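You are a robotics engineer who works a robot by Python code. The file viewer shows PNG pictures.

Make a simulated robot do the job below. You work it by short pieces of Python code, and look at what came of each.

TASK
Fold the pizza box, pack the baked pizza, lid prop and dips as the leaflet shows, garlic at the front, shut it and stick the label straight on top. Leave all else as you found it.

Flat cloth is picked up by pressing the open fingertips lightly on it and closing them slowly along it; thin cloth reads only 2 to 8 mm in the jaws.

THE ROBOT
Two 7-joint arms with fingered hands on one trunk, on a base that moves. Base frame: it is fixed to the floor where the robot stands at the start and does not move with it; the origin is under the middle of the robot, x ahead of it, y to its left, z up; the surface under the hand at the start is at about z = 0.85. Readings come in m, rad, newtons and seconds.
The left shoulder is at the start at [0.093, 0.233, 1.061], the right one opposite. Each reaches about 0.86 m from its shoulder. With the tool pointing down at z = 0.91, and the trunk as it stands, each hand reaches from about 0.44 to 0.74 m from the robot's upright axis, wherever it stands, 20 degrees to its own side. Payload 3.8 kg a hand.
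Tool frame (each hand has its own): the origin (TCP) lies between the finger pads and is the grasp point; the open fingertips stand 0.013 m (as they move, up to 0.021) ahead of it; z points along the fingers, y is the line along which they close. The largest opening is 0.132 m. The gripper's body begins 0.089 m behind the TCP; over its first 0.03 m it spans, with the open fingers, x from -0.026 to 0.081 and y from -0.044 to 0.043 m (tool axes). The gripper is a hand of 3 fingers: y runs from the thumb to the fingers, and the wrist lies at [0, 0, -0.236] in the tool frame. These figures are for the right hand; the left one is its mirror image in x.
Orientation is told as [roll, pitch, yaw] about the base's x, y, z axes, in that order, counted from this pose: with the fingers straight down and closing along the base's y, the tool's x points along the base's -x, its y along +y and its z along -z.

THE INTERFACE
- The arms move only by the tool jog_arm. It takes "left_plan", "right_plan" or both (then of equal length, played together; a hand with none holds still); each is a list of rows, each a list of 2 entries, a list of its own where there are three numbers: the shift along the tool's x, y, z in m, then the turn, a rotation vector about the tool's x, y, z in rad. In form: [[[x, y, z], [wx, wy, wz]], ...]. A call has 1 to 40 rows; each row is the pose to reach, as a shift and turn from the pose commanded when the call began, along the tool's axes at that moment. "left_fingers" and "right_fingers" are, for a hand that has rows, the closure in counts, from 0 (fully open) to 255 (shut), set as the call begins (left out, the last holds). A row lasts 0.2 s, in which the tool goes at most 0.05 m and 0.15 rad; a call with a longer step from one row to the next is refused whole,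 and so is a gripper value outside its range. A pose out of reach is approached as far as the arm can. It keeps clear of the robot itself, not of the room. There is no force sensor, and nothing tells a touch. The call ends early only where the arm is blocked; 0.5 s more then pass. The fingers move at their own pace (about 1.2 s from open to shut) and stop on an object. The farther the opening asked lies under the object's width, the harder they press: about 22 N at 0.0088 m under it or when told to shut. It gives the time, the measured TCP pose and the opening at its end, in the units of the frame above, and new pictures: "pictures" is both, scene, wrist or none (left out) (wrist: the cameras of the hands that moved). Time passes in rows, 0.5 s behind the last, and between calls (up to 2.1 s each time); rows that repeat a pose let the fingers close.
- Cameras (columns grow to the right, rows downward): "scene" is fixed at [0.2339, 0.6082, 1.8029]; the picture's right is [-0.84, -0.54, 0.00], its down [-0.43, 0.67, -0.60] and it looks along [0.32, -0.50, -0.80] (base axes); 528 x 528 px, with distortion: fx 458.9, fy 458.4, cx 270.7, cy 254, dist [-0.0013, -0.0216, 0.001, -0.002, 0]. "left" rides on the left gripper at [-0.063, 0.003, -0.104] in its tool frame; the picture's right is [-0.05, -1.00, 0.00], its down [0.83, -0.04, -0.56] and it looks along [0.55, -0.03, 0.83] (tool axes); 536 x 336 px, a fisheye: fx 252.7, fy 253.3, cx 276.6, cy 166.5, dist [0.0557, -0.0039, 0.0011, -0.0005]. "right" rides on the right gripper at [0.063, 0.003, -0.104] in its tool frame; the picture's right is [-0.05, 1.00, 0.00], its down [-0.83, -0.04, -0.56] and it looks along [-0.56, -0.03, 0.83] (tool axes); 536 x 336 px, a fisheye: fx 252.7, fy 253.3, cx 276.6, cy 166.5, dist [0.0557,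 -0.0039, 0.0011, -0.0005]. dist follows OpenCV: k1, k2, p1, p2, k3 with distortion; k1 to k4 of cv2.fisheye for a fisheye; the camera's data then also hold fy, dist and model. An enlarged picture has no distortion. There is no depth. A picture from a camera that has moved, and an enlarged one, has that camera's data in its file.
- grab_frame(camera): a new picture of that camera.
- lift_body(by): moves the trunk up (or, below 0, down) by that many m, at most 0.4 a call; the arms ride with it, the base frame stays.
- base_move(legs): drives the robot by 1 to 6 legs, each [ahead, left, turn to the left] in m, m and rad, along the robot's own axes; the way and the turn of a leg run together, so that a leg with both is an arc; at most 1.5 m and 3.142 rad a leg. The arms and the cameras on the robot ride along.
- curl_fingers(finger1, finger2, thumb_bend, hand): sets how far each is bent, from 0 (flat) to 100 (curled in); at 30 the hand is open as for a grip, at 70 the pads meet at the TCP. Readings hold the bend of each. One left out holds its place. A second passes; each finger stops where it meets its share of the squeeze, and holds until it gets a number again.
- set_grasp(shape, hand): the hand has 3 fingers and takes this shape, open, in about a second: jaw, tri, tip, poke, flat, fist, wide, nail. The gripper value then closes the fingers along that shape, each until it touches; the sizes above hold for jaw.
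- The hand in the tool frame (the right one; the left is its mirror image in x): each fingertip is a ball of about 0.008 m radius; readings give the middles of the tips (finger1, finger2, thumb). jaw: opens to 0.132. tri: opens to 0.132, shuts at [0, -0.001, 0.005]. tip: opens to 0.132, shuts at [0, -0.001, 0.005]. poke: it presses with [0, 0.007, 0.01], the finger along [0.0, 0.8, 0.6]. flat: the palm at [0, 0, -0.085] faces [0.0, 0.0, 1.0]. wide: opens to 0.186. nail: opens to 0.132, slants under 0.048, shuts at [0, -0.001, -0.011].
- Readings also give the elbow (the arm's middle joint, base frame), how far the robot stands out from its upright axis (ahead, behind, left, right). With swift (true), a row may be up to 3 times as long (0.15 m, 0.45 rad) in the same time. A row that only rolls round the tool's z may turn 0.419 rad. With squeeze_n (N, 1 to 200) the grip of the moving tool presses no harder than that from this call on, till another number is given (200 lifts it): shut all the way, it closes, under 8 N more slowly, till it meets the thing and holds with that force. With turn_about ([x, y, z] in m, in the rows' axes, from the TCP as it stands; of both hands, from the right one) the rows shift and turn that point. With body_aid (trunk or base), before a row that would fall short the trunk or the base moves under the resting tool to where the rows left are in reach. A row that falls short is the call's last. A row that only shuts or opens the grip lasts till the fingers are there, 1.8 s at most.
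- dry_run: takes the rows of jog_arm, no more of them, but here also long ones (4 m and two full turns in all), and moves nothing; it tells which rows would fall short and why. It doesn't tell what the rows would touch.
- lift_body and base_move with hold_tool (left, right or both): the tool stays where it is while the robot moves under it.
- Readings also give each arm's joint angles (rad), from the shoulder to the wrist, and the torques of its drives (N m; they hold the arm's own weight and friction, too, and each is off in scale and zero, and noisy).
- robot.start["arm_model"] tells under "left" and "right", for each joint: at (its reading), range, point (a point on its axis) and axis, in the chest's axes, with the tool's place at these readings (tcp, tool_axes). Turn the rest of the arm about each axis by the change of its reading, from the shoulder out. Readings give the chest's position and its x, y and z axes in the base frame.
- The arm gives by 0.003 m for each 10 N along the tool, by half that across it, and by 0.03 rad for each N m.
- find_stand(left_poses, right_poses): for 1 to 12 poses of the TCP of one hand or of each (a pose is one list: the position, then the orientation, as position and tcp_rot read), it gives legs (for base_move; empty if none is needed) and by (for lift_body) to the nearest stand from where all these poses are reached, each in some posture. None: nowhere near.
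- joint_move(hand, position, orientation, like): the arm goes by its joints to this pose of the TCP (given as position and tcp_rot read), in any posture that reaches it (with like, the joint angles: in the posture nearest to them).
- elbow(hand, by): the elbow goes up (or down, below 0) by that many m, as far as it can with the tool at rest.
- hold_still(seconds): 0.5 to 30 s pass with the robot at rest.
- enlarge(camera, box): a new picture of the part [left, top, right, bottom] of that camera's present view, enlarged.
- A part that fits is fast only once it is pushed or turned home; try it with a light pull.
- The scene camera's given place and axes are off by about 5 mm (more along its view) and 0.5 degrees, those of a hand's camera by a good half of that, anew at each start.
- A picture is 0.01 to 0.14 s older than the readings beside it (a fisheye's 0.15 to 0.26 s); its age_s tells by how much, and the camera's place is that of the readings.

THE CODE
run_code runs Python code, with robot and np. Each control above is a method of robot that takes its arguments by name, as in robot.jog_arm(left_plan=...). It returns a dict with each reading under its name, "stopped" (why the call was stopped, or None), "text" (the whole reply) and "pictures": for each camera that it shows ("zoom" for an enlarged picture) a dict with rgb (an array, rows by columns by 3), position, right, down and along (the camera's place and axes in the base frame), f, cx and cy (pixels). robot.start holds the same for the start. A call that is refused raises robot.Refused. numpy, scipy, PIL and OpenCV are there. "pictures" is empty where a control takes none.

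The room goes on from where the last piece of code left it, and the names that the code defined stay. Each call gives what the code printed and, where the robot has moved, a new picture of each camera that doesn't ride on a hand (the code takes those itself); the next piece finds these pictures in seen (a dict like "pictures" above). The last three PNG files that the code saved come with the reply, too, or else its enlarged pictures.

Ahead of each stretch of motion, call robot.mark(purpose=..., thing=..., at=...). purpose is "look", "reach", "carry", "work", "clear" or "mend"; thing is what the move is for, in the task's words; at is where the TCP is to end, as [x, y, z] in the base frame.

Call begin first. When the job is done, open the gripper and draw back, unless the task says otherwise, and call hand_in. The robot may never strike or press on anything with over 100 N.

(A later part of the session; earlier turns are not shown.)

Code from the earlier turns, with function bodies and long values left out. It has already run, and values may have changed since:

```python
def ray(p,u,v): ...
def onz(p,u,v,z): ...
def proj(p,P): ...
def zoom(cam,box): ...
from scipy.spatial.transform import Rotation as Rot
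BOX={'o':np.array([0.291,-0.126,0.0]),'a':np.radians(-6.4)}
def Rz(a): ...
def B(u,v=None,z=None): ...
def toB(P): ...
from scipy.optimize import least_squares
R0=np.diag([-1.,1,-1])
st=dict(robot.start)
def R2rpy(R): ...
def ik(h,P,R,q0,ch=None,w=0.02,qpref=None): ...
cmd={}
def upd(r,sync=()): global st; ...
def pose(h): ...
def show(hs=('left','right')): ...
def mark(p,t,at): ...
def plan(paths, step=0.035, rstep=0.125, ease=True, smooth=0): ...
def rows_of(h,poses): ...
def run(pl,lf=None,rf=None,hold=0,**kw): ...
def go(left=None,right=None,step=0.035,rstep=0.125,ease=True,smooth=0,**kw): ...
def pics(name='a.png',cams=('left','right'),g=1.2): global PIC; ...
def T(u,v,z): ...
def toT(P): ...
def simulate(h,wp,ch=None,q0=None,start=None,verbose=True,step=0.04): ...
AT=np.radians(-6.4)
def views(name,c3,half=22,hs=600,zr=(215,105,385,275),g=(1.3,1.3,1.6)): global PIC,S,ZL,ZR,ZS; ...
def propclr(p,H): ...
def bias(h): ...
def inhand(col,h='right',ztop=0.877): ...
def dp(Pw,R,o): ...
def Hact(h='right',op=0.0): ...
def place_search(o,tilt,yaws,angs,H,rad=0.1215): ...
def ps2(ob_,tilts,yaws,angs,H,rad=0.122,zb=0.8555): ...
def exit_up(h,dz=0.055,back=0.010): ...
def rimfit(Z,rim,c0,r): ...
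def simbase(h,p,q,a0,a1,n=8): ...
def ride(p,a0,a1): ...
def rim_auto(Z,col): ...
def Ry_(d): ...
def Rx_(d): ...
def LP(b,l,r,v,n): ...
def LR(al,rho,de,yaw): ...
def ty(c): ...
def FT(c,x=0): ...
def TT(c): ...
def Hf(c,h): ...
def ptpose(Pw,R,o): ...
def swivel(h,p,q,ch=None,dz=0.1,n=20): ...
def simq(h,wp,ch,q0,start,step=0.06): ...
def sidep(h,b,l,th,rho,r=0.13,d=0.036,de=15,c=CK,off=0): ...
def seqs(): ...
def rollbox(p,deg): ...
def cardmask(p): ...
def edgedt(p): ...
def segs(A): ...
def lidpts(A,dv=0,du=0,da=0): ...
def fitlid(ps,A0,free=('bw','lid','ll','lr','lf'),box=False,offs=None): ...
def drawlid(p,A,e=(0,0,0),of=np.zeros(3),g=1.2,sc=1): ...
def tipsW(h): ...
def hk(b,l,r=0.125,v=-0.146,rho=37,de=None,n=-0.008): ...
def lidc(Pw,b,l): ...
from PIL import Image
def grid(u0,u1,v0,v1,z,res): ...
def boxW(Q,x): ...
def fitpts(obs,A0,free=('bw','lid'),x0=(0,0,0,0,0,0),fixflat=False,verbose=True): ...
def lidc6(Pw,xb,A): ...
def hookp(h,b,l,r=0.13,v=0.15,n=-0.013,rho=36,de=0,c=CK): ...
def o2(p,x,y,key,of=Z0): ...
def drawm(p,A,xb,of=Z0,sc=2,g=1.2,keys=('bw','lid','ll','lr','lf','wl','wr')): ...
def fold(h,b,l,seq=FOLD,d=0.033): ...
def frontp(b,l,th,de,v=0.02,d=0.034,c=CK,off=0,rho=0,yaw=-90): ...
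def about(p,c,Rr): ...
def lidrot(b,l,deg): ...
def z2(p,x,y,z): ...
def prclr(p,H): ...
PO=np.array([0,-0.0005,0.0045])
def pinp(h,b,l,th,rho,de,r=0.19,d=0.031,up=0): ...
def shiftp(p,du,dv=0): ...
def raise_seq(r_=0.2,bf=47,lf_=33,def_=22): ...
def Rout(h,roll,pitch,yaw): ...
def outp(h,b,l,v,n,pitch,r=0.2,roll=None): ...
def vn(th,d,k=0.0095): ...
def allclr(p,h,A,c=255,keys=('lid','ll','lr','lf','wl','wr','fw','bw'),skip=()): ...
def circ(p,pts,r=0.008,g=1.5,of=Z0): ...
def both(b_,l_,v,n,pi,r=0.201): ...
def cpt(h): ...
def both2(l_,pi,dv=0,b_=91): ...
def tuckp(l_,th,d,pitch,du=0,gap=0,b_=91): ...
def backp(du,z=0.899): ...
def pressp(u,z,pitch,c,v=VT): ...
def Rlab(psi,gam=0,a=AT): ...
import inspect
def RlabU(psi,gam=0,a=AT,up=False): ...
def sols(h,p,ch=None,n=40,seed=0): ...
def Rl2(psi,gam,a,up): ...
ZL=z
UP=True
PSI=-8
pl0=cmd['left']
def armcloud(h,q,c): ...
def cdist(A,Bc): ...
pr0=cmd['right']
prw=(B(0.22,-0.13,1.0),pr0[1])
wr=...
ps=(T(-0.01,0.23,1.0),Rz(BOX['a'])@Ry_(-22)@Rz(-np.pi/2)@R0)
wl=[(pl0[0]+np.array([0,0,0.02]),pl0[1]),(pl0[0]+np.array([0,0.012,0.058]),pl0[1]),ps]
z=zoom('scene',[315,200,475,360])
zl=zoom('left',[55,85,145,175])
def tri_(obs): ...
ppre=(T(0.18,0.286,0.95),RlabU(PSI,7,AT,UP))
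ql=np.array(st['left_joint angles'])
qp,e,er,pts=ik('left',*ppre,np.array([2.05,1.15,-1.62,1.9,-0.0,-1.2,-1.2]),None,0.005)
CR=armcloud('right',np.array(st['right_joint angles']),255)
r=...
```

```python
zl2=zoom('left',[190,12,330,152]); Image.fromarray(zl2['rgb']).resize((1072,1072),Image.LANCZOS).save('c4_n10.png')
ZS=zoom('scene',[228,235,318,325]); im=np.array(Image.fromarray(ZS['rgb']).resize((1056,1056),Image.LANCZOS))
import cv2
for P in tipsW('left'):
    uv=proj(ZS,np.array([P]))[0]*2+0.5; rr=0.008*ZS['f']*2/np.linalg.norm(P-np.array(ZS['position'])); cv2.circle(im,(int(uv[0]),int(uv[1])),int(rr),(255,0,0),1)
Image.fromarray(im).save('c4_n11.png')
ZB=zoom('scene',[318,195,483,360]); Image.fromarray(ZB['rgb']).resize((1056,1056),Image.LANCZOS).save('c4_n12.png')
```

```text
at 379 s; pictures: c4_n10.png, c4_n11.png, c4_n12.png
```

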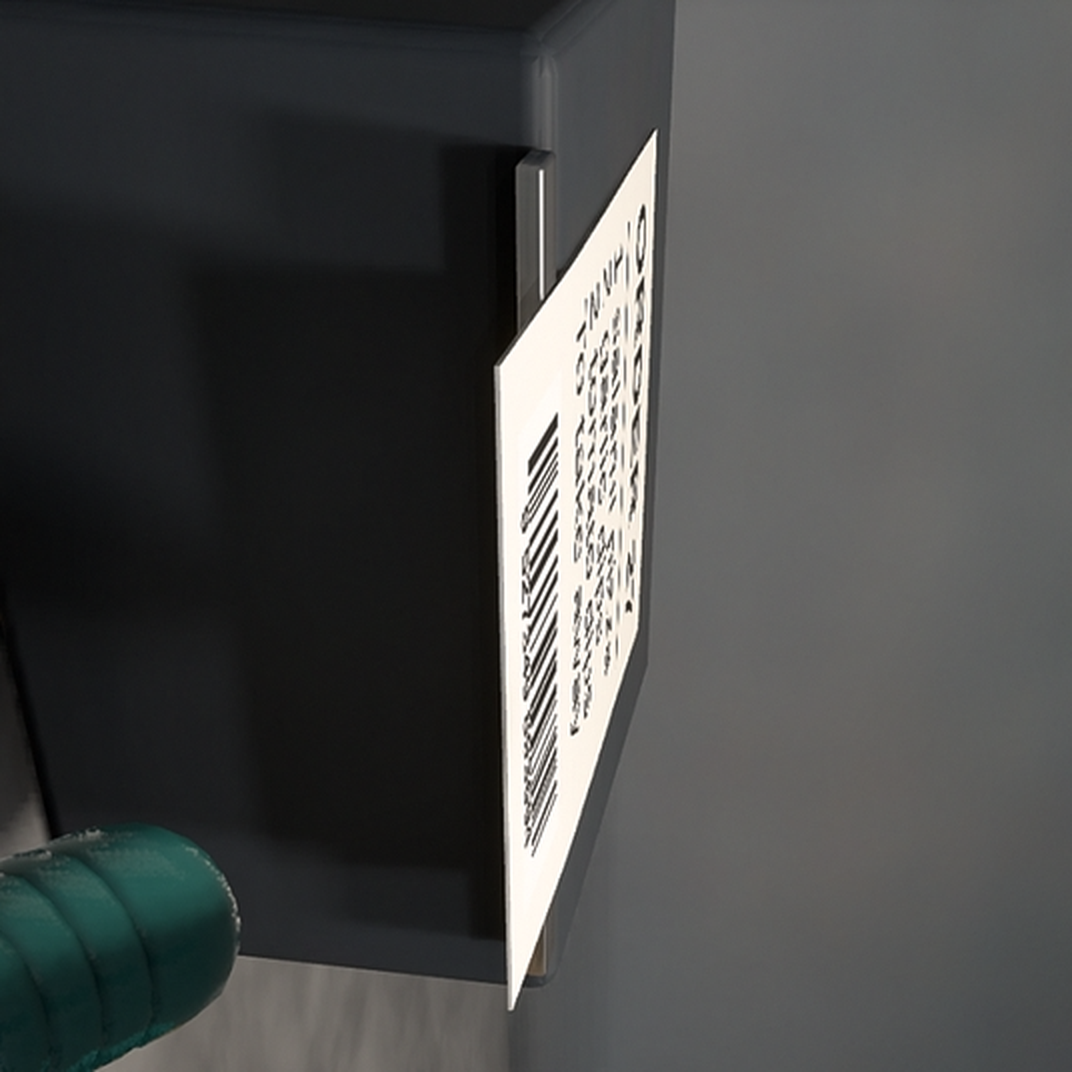

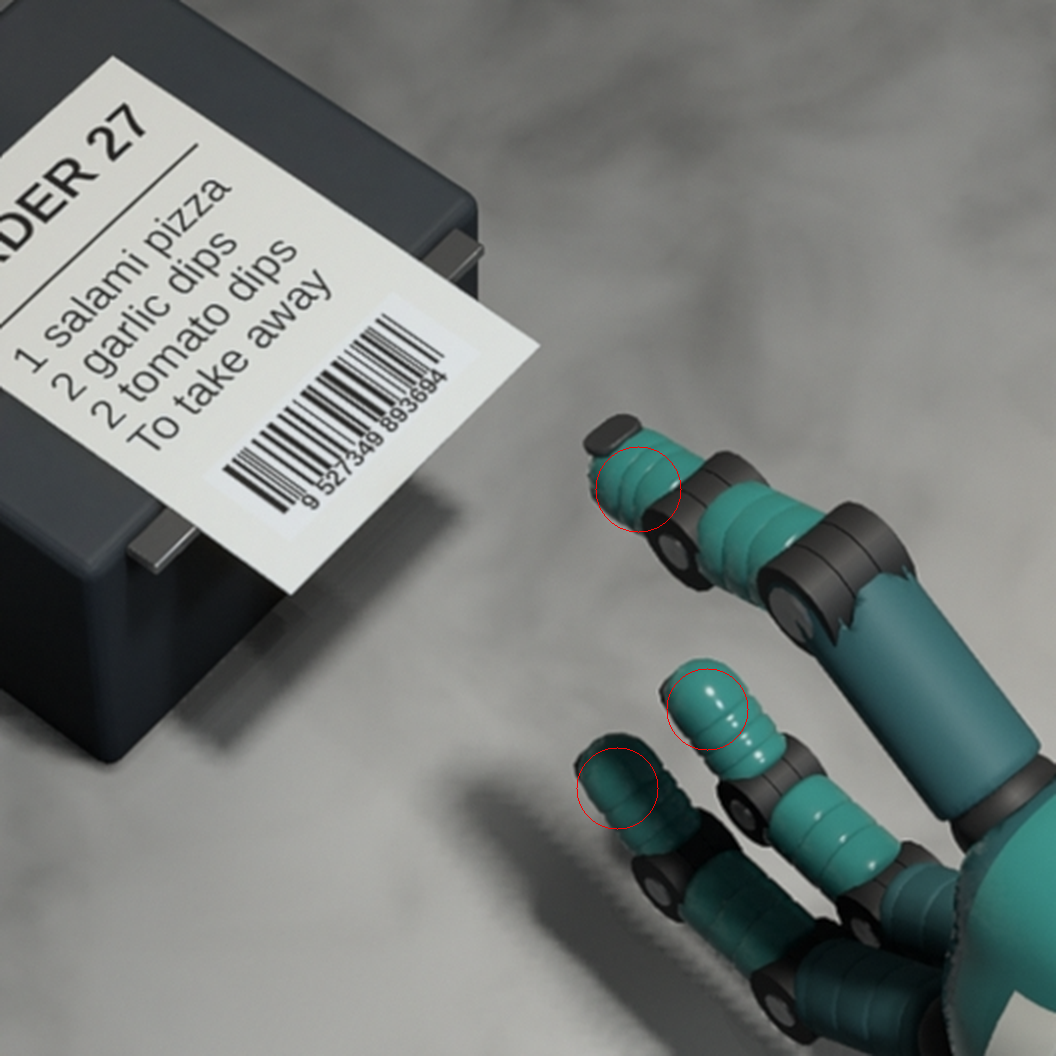

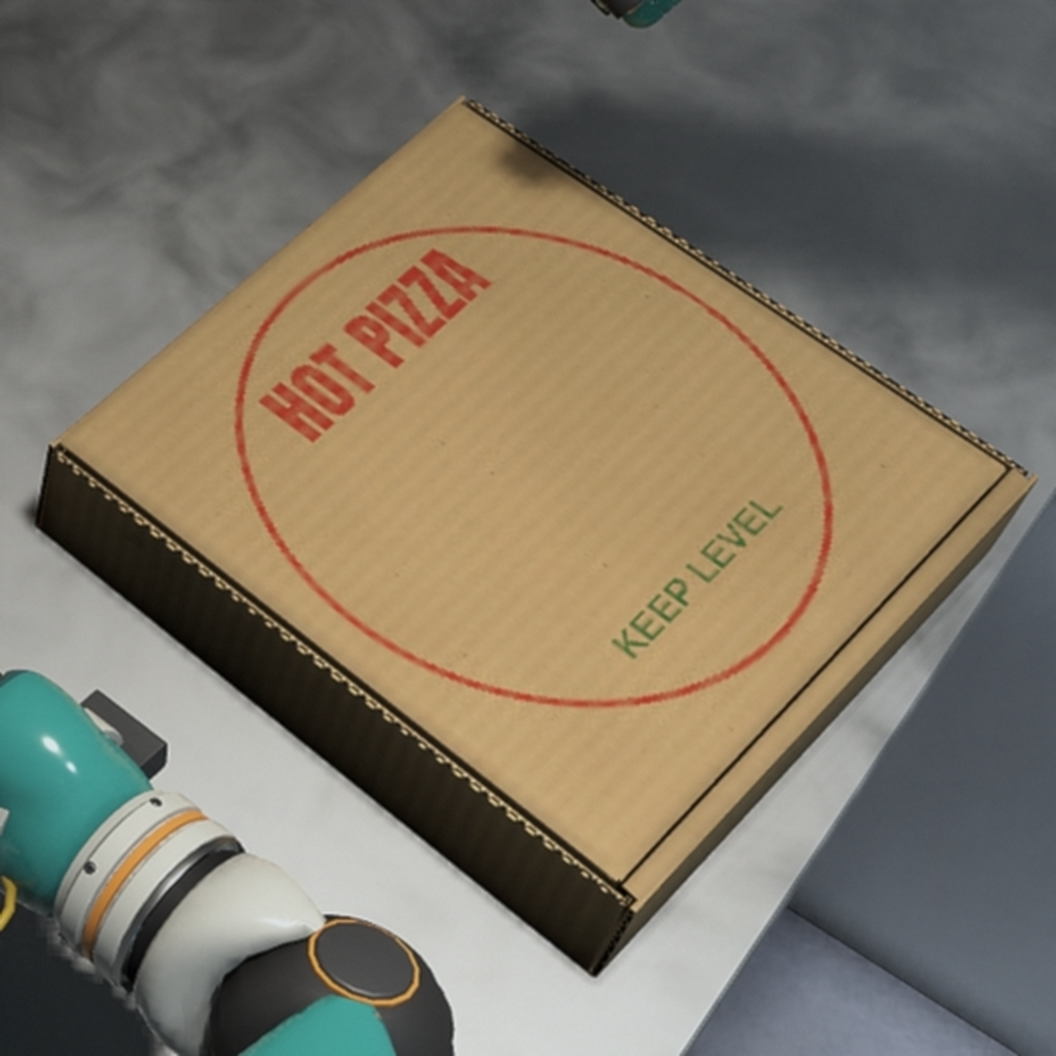

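```python
sc=dict(fr=(113,56),nr=(541,345),nl=(291,595)); lc=dict(fr=(637,632),nr=(512,1009),nl=(499,364),fl=(656,128))
LBn={}
for k in sc:
    X,res=tri_([(ZS,sc[k][0]+4,sc[k][1]+11),(zl2,*lc[k])]); LBn[k]=X; print(k,toT(X).round(4),res)
# PnP from the left camera alone
def labc(x):
    Rr=Rz(AT+x[3])@Ry_(x[4])@Rx_(x[5]); c=T(x[0],x[1],x[2])
    return {k:c+Rr@np.array(v) for k,v in dict(fl=(.0575,.0375,0),fr=(.0575,-.0375,0),nr=(-.0575,-.0375,0),nl=(-.0575,.0375,0)).items()}
def f(x):
    C=labc(x); return np.concatenate([proj(zl2,np.array([C[k]]))[0]*2+0.5-lc[k] for k in lc])
s=least_squares(f,[0.305,0.275,0.929,0,0,0]); print(s.x.round(4),s.fun.round(1)); print({k:toT(v).round(4) for k,v in labc(s.x).items()})
# lid: ring fit from the scene zoom
im=ZB['rgb'].astype(float); red=(im[...,0]>1.7*im[...,1])&(im[...,0]>130)
vv,uu=np.nonzero(red); Wp=toB(onz(ZB,uu.astype(float),vv.astype(float),0.907))
rr=np.hypot(Wp[:,0]-0.136,Wp[:,1]); m=(rr>0.098)&(rr<0.125)
s2=least_squares(lambda x:np.hypot(Wp[m,0]-x[0],Wp[m,1]-x[1])-x[2],[0.136,0,0.11],loss='soft_l1',f_scale=0.001); print('ring',s2.x.round(4),np.std(s2.fun).round(4))
for nm,(x,y) in dict(bl=(62,445),br=(461,102),fr=(1006,466),fl=(620,882)).items(): print(nm,toB(onz(ZB,x/2-.25,y/2-.25,0.907)).round(4))
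```

```text
fr [0.3648 0.2358 0.9247] [0.0016, 0.0016]
nr [0.2496 0.2363 0.9246] [0.0013, 0.0013]
nl [0.2491 0.3131 0.9248] [0.0011, 0.0011]
[ 0.304   0.2774  0.9249 -0.0024  0.1916 -0.1149] [ 0.5 -4.4 -0.3  2.2  0.2 -1.2 -0.3  3. ]
{'fl': array([0.3615, 0.3148, 0.9246]), 'fr': array([0.3614, 0.2398, 0.9248]), 'nr': array([0.2464, 0.2401, 0.9252]), 'nl': array([0.2465, 0.3151, 0.925 ])}
ring [ 0.1362 -0.003   0.1085] 0.0022
bl [0.2602 0.122  0.907 ]
br [ 0.2633 -0.1262  0.907 ]
fr [ 0.0096 -0.1267  0.907 ]
fl [0.0072 0.1205 0.907 ]
at 379 s; pictures: none, as the robot has not moved
```

```python
Rg_=RlabU(PSI,3,AT,UP); pg=ptpose(T(0.2585,0.2765,0.9252),Rg_,PO)
pa=(pg[0]-Rg_[:,2]*0.035+np.array([0,0,0.0005]),Rg_)
simulate('left',[pa,pg],verbose=False)
mark('reach','label',pg[0])
r=go(left=[pa,pg],step=[0.022,0.014],smooth=0.6,lf=200)
show(); print('tipsT',toT(np.array(tipsW('left'))).round(4))
pics('c4_n13.png',['left'])
ZS=zoom('scene',[228,235,318,325]); Image.fromarray(ZS['rgb']).resize((1056,1056),Image.LANCZOS).save('c4_n14.png')
```

```text
left min vT 0.31 err 0.0 margin 0.66 elb zmin 1.05
left tcp [0.3396 0.2684 0.9237] err mm [ 2.2  1.  -1.2] rot [-0.002  0.006  0.   ] w 0.0277 elb [-0.07  0.49  1.04] q [ 1.87  1.04 -1.6   1.58 -0.17 -1.01 -1.15]
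   tips [[0.3436, 0.2793, 0.9004], [0.3434, 0.2564, 0.9014], [0.3451, 0.2678, 0.9465]] tool [[-0.0112, 0.0229, 0.0052], [0.0117, 0.0222, 0.0053], [0.0007, -0.0231, 0.0042]] bend [61.0, 62.0, 62.0]
right tcp [ 0.2171 -0.1303  1.0024] err mm [-2.9 -0.3  2.4] rot [0.002 0.001 0.001] w 0.0001 elb [-0.13 -0.28  1.2 ] q [ 2.48  1.07 -1.78  1.24 -1.29  1.31 -0.96]
   tips [[0.2299, -0.1325, 1.0028], [0.2076, -0.1309, 0.9947], [0.2182, -0.1274, 0.9999]] tool [[0.0121, 0.0022, 0.004], [-0.0116, 0.0006, 0.004], [0.0001, -0.0029, 0.0027]] bend [72.0, 73.0, 71.0]
tipsT [[0.2617 0.2881 0.9004]
 [0.2587 0.2654 0.9014]
 [0.2617 0.2766 0.9465]]
at 380 s; pictures: scene, c4_n13.png, c4_n14.png
```

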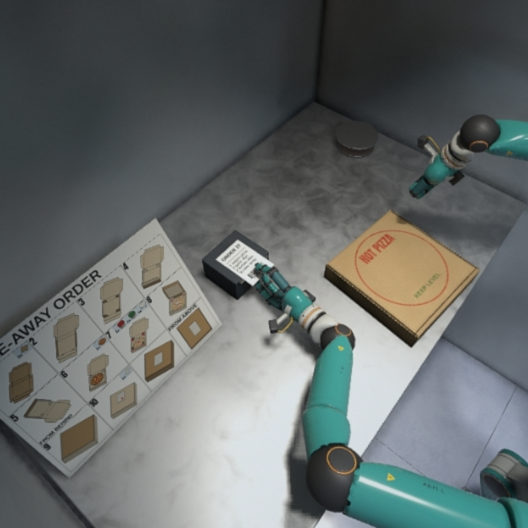

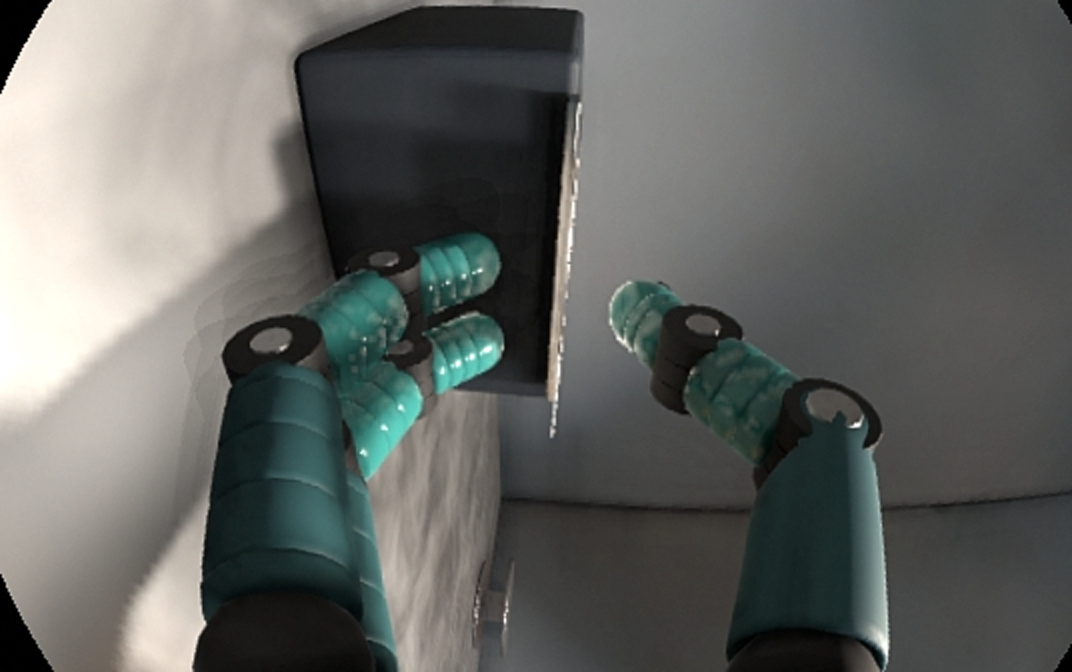

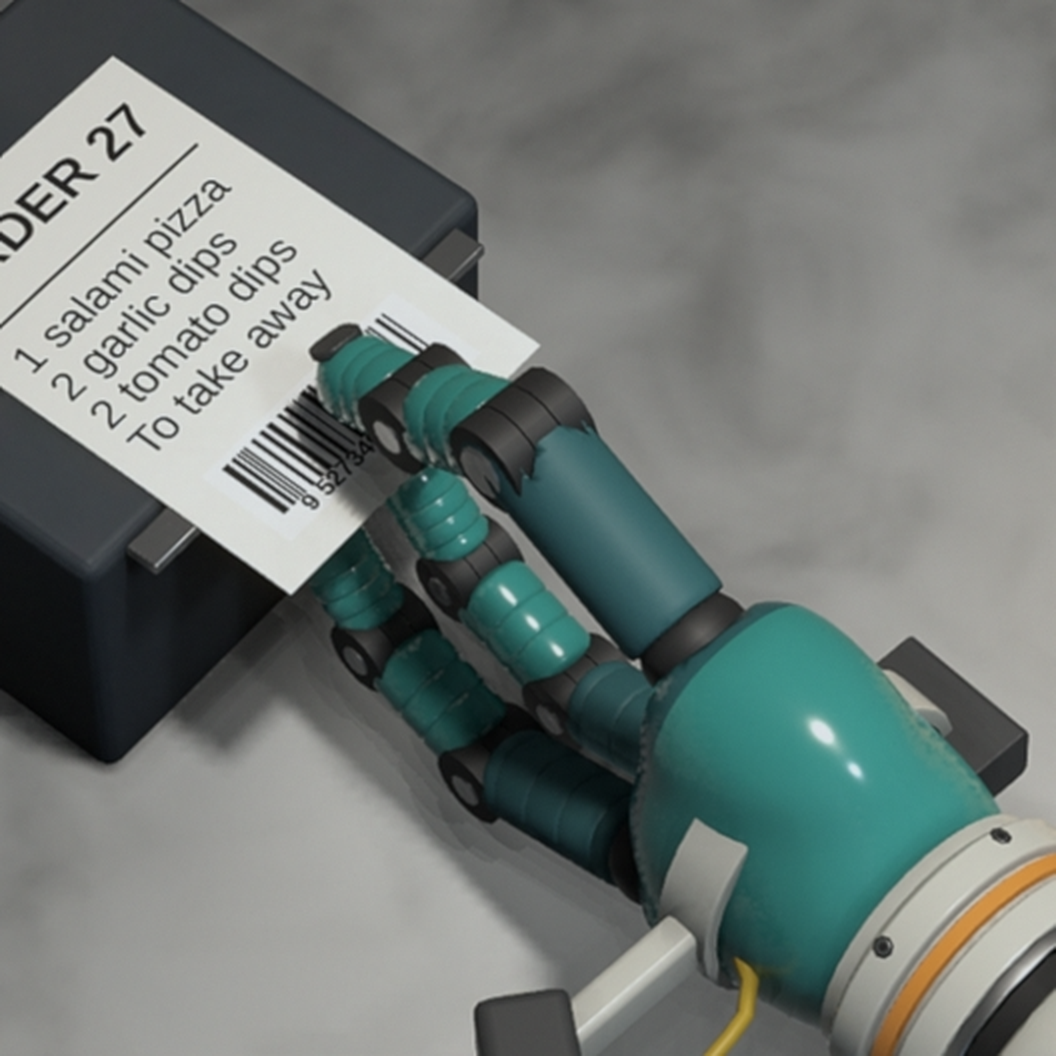

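```python
pg2=(pg[0]+np.array([0,0,0.0015]),pg[1])
mark('reach','label',pg2[0])
r=run({'left':[pg2]},lf=255,hold=3,squeeze_n=12)
show(); print('tipsT',toT(np.array(tipsW('left'))).round(4))
pics('c4_n15.png',['left'])
ZS=zoom('scene',[210,220,310,320]); Image.fromarray(ZS['rgb']).resize((1056,1056),Image.LANCZOS).save('c4_n16.png')
```

```text
left tcp [0.3388 0.2688 0.9265] err mm [1.4 1.4 0.1] rot [-0.002  0.006  0.   ] w 0.0 elb [-0.07  0.49  1.05] q [ 1.87  1.04 -1.6   1.59 -0.17 -1.02 -1.15]
   tips [[0.3434, 0.2804, 0.9196], [0.344, 0.2564, 0.919], [0.3436, 0.2683, 0.9343]] tool [[-0.0118, 0.0065, 0.0048], [0.0122, 0.0073, 0.0059], [0.0005, -0.0081, 0.0044]] bend [70.0, 70.0, 70.0]
right tcp [ 0.217  -0.1304  1.0025] err mm [-3.  -0.4  2.5] rot [0.002 0.001 0.001] w 0.0001 elb [-0.13 -0.28  1.2 ] q [ 2.48  1.07 -1.78  1.24 -1.29  1.31 -0.96]
   tips [[0.2298, -0.1326, 1.0029], [0.2075, -0.131, 0.9948], [0.2181, -0.1275, 1.0]] tool [[0.0121, 0.0022, 0.004], [-0.0116, 0.0006, 0.004], [0.0001, -0.0029, 0.0027]] bend [72.0, 73.0, 71.0]
tipsT [[0.2616 0.2893 0.9196]
 [0.2593 0.2654 0.919 ]
 [0.2603 0.2772 0.9343]]
at 381 s; pictures: scene, c4_n15.png, c4_n16.png
```

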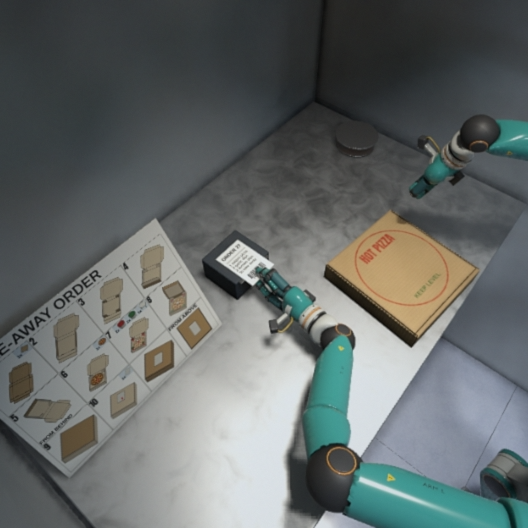

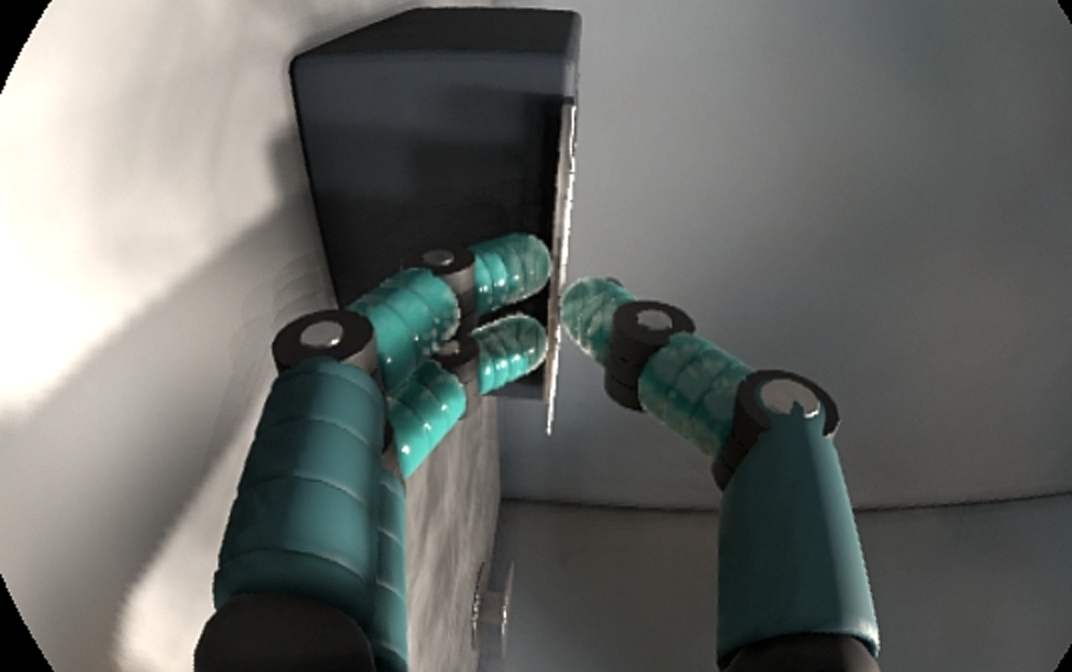

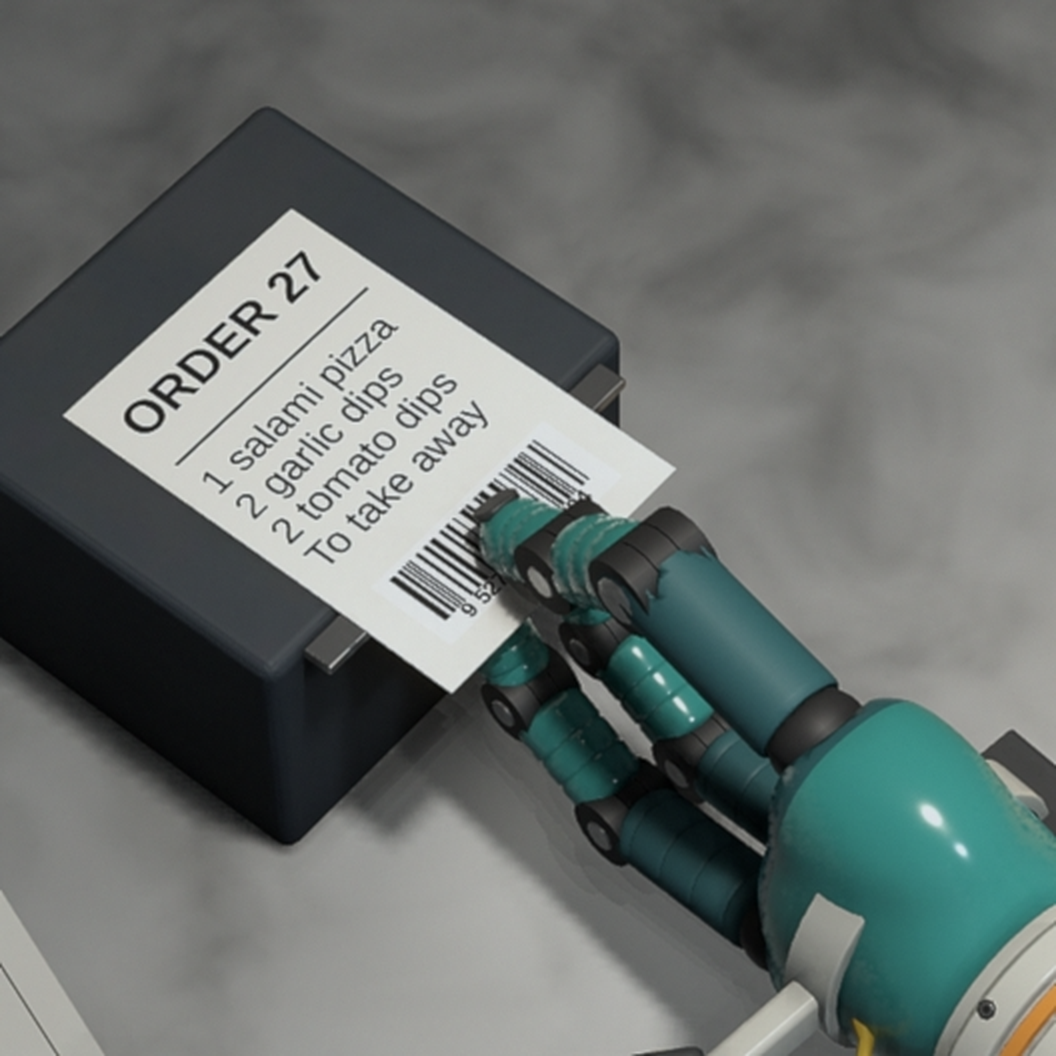

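```python
ub=Rz(AT)@np.array([-1.,0,0]); zz=np.array([0,0,1.])
p1=(pg2[0]+ub*0.006+zz*0.008,pg2[1]); p2=(pg2[0]+ub*0.03+zz*0.04,pg2[1])
mark('work','label',p2[0])
r=go(left=[p1,p2],step=[0.005,0.014],smooth=0.6)
show()
pics('c4_n17.png',['left'])
ZS=zoom('scene',[205,210,325,330]); Image.fromarray(ZS['rgb']).resize((1056,1056),Image.LANCZOS).save('c4_n18.png')
```

```text
left tcp [0.3083 0.2638 0.9647] err mm [ 0.7  0.  -1.7] rot [-0.002  0.006  0.   ] w 0.0 elb [-0.08  0.51  1.08] q [ 1.94  1.12 -1.6   1.76 -0.08 -1.1  -1.22]
   tips [[0.3124, 0.2762, 0.9583], [0.3132, 0.2516, 0.9595], [0.3118, 0.2632, 0.9701]] tool [[-0.0126, 0.006, 0.0043], [0.012, 0.005, 0.0054], [0.0006, -0.0056, 0.0032]] bend [71.0, 71.0, 70.0]
right tcp [ 0.2171 -0.1303  1.0024] err mm [-2.9 -0.3  2.4] rot [0.002 0.001 0.001] w 0.0001 elb [-0.12 -0.28  1.2 ] q [ 2.48  1.07 -1.78  1.25 -1.29  1.3  -0.96]
   tips [[0.2299, -0.1325, 1.0028], [0.2076, -0.1309, 0.9947], [0.2182, -0.1274, 0.9999]] tool [[0.0121, 0.0022, 0.004], [-0.0116, 0.0006, 0.004], [0.0001, -0.0029, 0.0027]] bend [72.0, 73.0, 71.0]
at 383 s; pictures: scene, c4_n17.png, c4_n18.png
```

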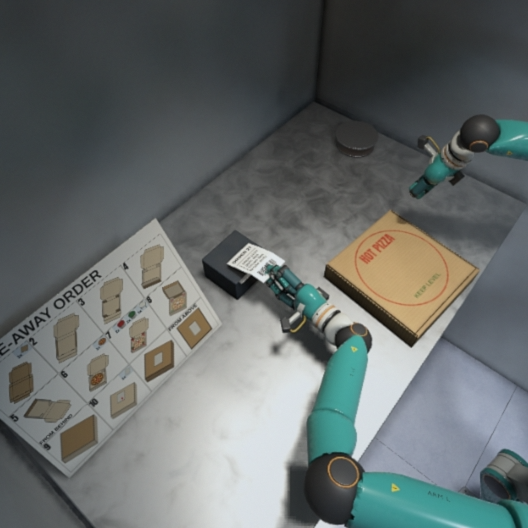

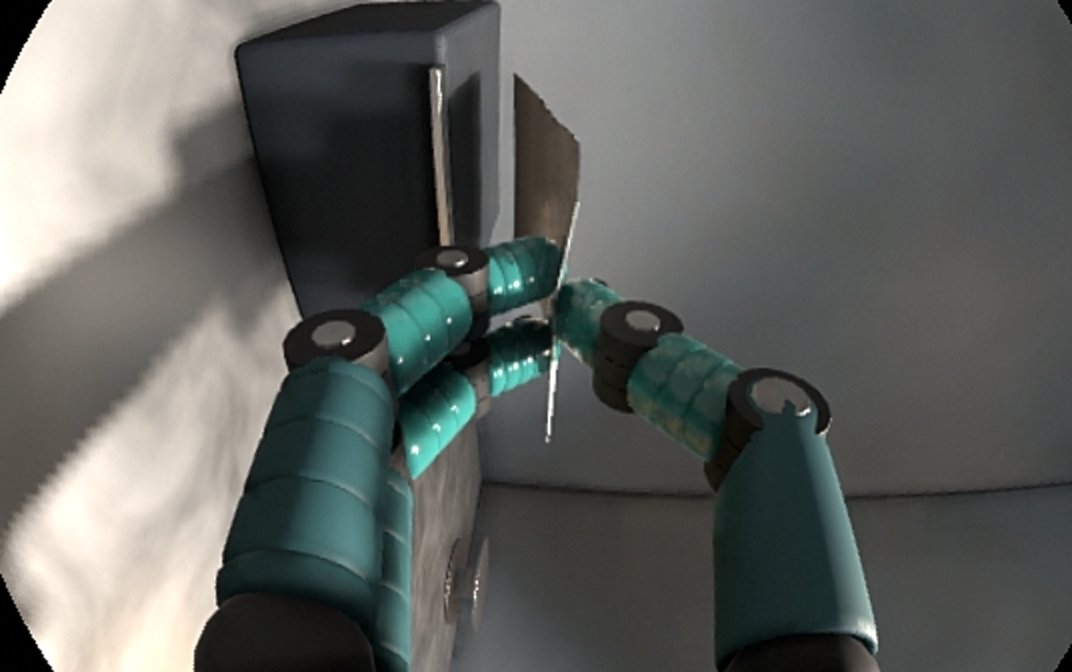

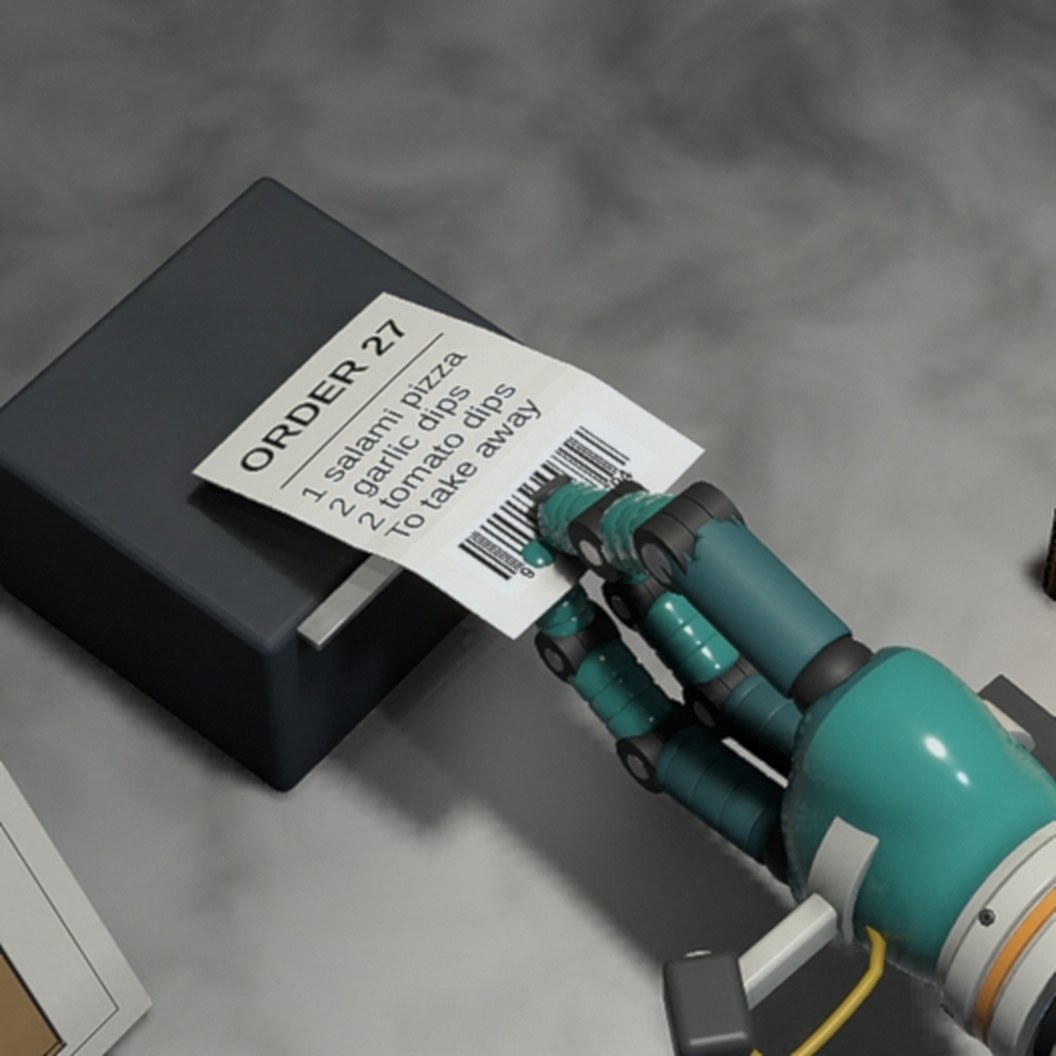

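```python
zl3=zoom('left',[205,25,345,165]); Image.fromarray(zl3['rgb']).resize((1072,1072),Image.LANCZOS).save('c4_n19.png')
ZS2=zoom('scene',[222,232,292,302]); Image.fromarray(ZS2['rgb']).resize((1056,1056),Image.LANCZOS).save('c4_n20.png')
```

```text
at 383 s; pictures: c4_n19.png, c4_n20.png
```

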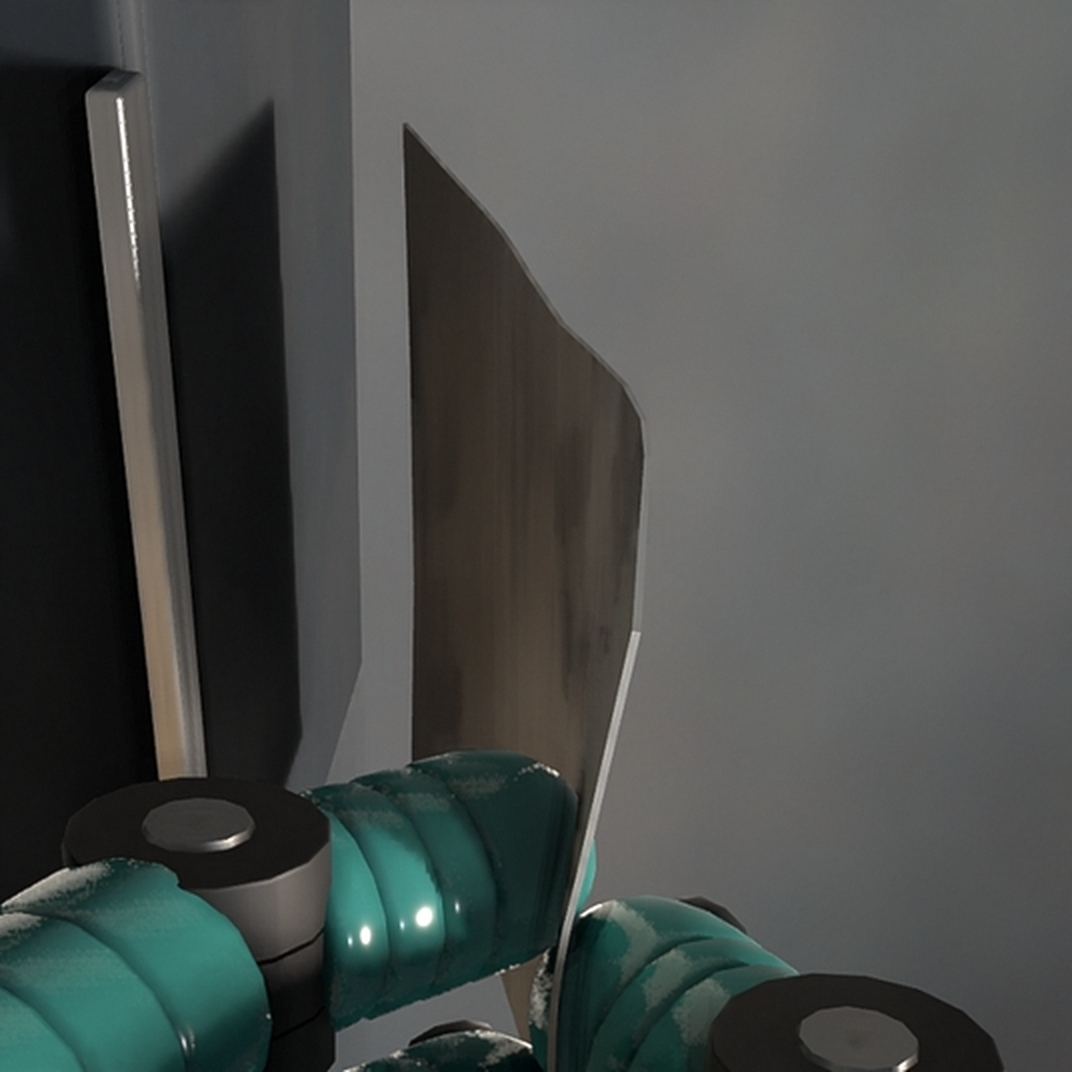

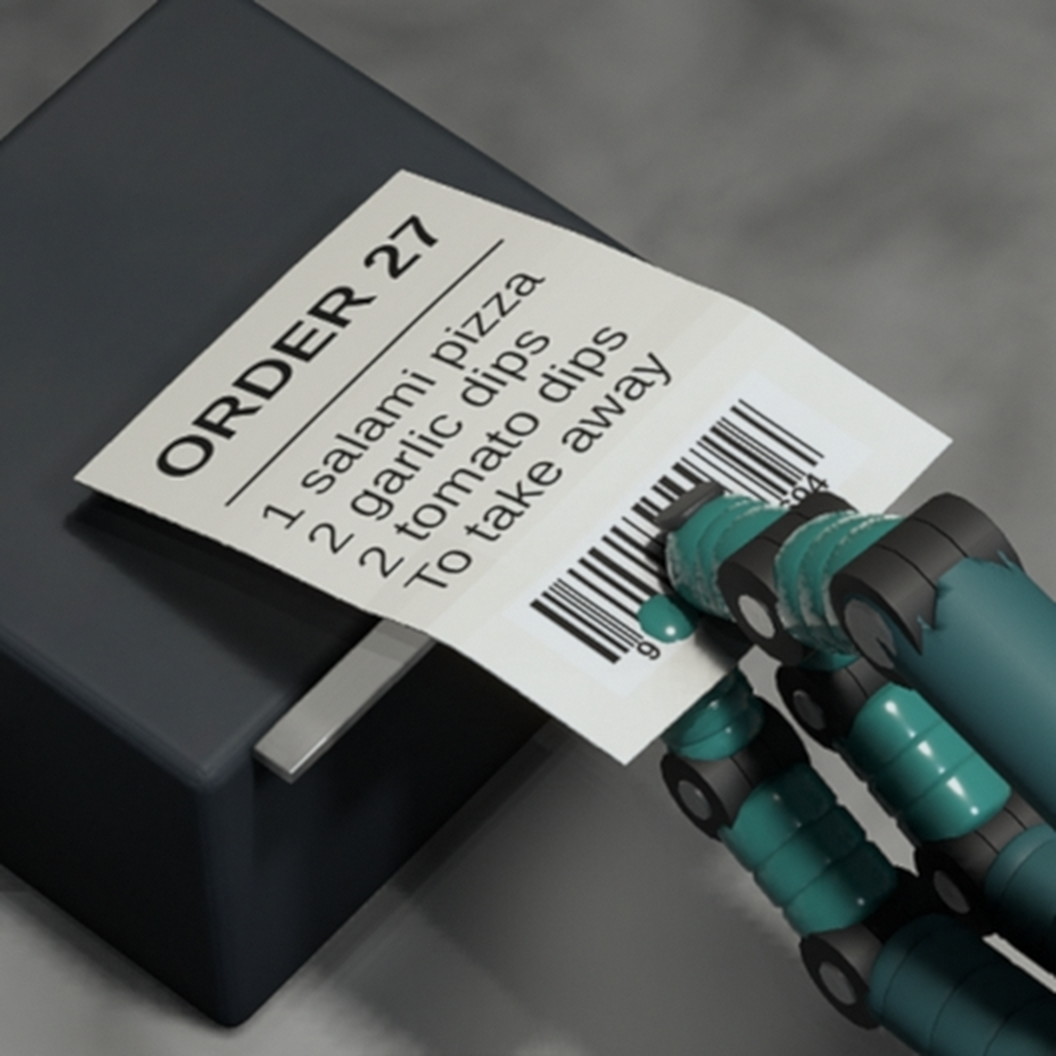

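```python
pL=pose('left'); PL17=PIC['left']
def intool(X,p): return p[1].T@(X-p[0])
k=90/70
obs=dict(fl=((76,479),(zl3,406,123)),nl=((626,765),(zl3,637,633)),nr=((952,440),(PL17,548,441)))
LC={}
for kk,(a,b) in obs.items():
    X,res=tri_([(ZS2,a[0]+4*k,a[1]+11*k),b]); LC[kk]=X; print(kk,toT(X).round(4),res)
for z in (LC['fl'][2]-0.003,LC['fl'][2],LC['fl'][2]+0.003):
    X=onz(ZS2,(402+4*k)/2-.25,(169+11*k)/2-.25,z); print('fr at',round(z,4),toT(X).round(4),'width',np.linalg.norm(X-LC['fl']).round(4))
print('pinch',toT(pL[0]+pL[1]@PO).round(4))
print('near width',np.linalg.norm(LC['nl']-LC['nr']).round(4),'chord',np.linalg.norm(LC['nl']-LC['fl']).round(4))
for nm,a,b in (('k1',(474,658),(645,455)),('k2',(428,628),(641,417)),('k3',(370,610),(625,384))):
    X,res=tri_([(ZS2,a[0]+4*k,a[1]+11*k),(zl3,*b)]); print(nm,toT(X).round(4),res)
```

```text
fl [0.3255 0.3117 0.9438] [0.001, 0.001]
nl [0.216  0.3124 0.9703] [0.0003, 0.0003]
nr [0.2168 0.237  0.9681] [0.0006, 0.0006]
fr at 0.9408 [0.3279 0.2343 0.9408] width 0.0775
fr at 0.9438 [0.3263 0.236  0.9438] width 0.0757
fr at 0.9468 [0.3246 0.2377 0.9468] width 0.0741
pinch [0.2292 0.2765 0.9649]
near width 0.0754 chord 0.1127
k1 [0.2448 0.3114 0.97  ] [0.0009, 0.0009]
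k2 [0.2536 0.311  0.9695] [0.0013, 0.0013]
k3 [0.2629 0.3114 0.9677] [0.0028, 0.0028]
at 383 s; pictures: none, as the robot has not moved
```

```python
kk=90/165
def lidp(x,y,z=0.906): return toB(onz(ZB,(x+4*kk)/2-.25,(y+11*kk)/2-.25,z))
C4=np.array([lidp(*q) for q in ((62,445),(461,102),(1006,466),(620,882))]); print(C4.round(4),C4.mean(0).round(4))
LA=BOX['a']+np.radians(0.4); LCEN=B(*(C4.mean(0)[:2]+[0.001,0]),0)
def LL(du,dv,z): return LCEN+Rz(LA)@np.array([du,dv,0])+np.array([0,0,z])
def lpose(du,dv,z,gam,da=0): return ptpose(LL(du,dv,z),RlabU(PSI,gam,LA+np.radians(da),UP),PO)
ph=lpose(0.0575-0.091,0.0025,0.966,15)
pm=ptpose(T(0.13,0.185,0.99),RlabU(PSI,7,(AT+LA)/2,UP),PO)
pm0=ptpose(T(0.20,0.26,0.978),RlabU(PSI,3,AT,UP),PO)
pm2=lpose(0.0575-0.091,0.03,0.982,13)
q=simulate('left',[pm0,pm,pm2,ph])
print(cdist(armcloud('left',q,255),armcloud('right',np.array(st['right_joint angles']),255)))
pl=plan({'left':[pm0,pm,pm2,ph]},step=[0.025,0.035,0.03,0.016],smooth=1.0)
print(robot.dry_run(left_plan=rows_of('left',pl['left']))['text'][:300])
mark('carry','label',ph[0])
r=run(pl); show()
pics('c4_n21.png',['left','right'])
ZC=zoom('scene',[350,215,460,325]); Image.fromarray(ZC['rgb']).resize((1056,1056),Image.LANCZOS).save('c4_n22.png')
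```

```text
[[ 0.2582  0.1229  0.906 ]
 [ 0.2611 -0.1251  0.906 ]
 [ 0.0076 -0.1257  0.906 ]
 [ 0.0055  0.1212  0.906 ]] [ 0.1331 -0.0017  0.906 ]
   0 [ 1.97  1.12 -1.59  1.87 -0.05 -1.21 -1.25] elbT [-0.13  0.56  1.08] wrT [-0.04  0.29  0.99] e 0.0 0.0
   1 [ 2.05  1.   -1.56  2.02  0.11 -1.41 -1.32] elbT [-0.12  0.52  1.09] wrT [-0.1   0.23  1.02] e 0.0 0.0
   2 [ 2.12  0.6  -1.47  2.12  0.3  -1.83 -1.29] elbT [-0.1   0.39  1.09] wrT [-0.24  0.13  1.04] e 0.0 0.0
   3 [ 2.11  0.51 -1.47  2.02  0.31 -1.81 -1.29] elbT [-0.11  0.37  1.08] wrT [-0.24  0.1   1.03] e 0.0 0.0
left min vT 0.102 err 0.0 margin 0.18 elb zmin 1.08
0.13241832501319734
every row is in reach
left fingertips at the last pose, as now bent (base frame): [[0.287, -0.072, 0.96], [0.278, -0.094, 0.961], [0.284, -0.083, 0.972]]
left tcp [0.0966 0.0013 0.9687] err mm [0.5 0.1 2. ] rot [-0.002  0.004  0.005] w 0.0 elb [-0.03  0.31  1.08] q [ 2.12  0.52 -1.47  2.02  0.33 -1.81 -1.28]
   tips [[0.1007, 0.0132, 0.9613], [0.099, -0.0113, 0.9629], [0.1011, 0.0003, 0.9733]] tool [[-0.0126, 0.006, 0.0043], [0.012, 0.005, 0.0054], [0.0006, -0.0056, 0.0032]] bend [71.0, 71.0, 71.0]
right tcp [ 0.2171 -0.1302  1.0025] err mm [-2.9 -0.2  2.5] rot [0.002 0.001 0.001] w 0.0001 elb [-0.12 -0.28  1.2 ] q [ 2.48  1.07 -1.78  1.24 -1.29  1.31 -0.96]
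   tips [[0.2299, -0.1324, 1.0029], [0.2076, -0.1308, 0.9948], [0.2181, -0.1273, 1.0]] tool [[0.0121, 0.0022, 0.004], [-0.0116, 0.0006, 0.004], [0.0001, -0.0029, 0.0027]] bend [72.0, 73.0, 71.0]
at 386 s; pictures: scene, c4_n21.png, c4_n22.png
```

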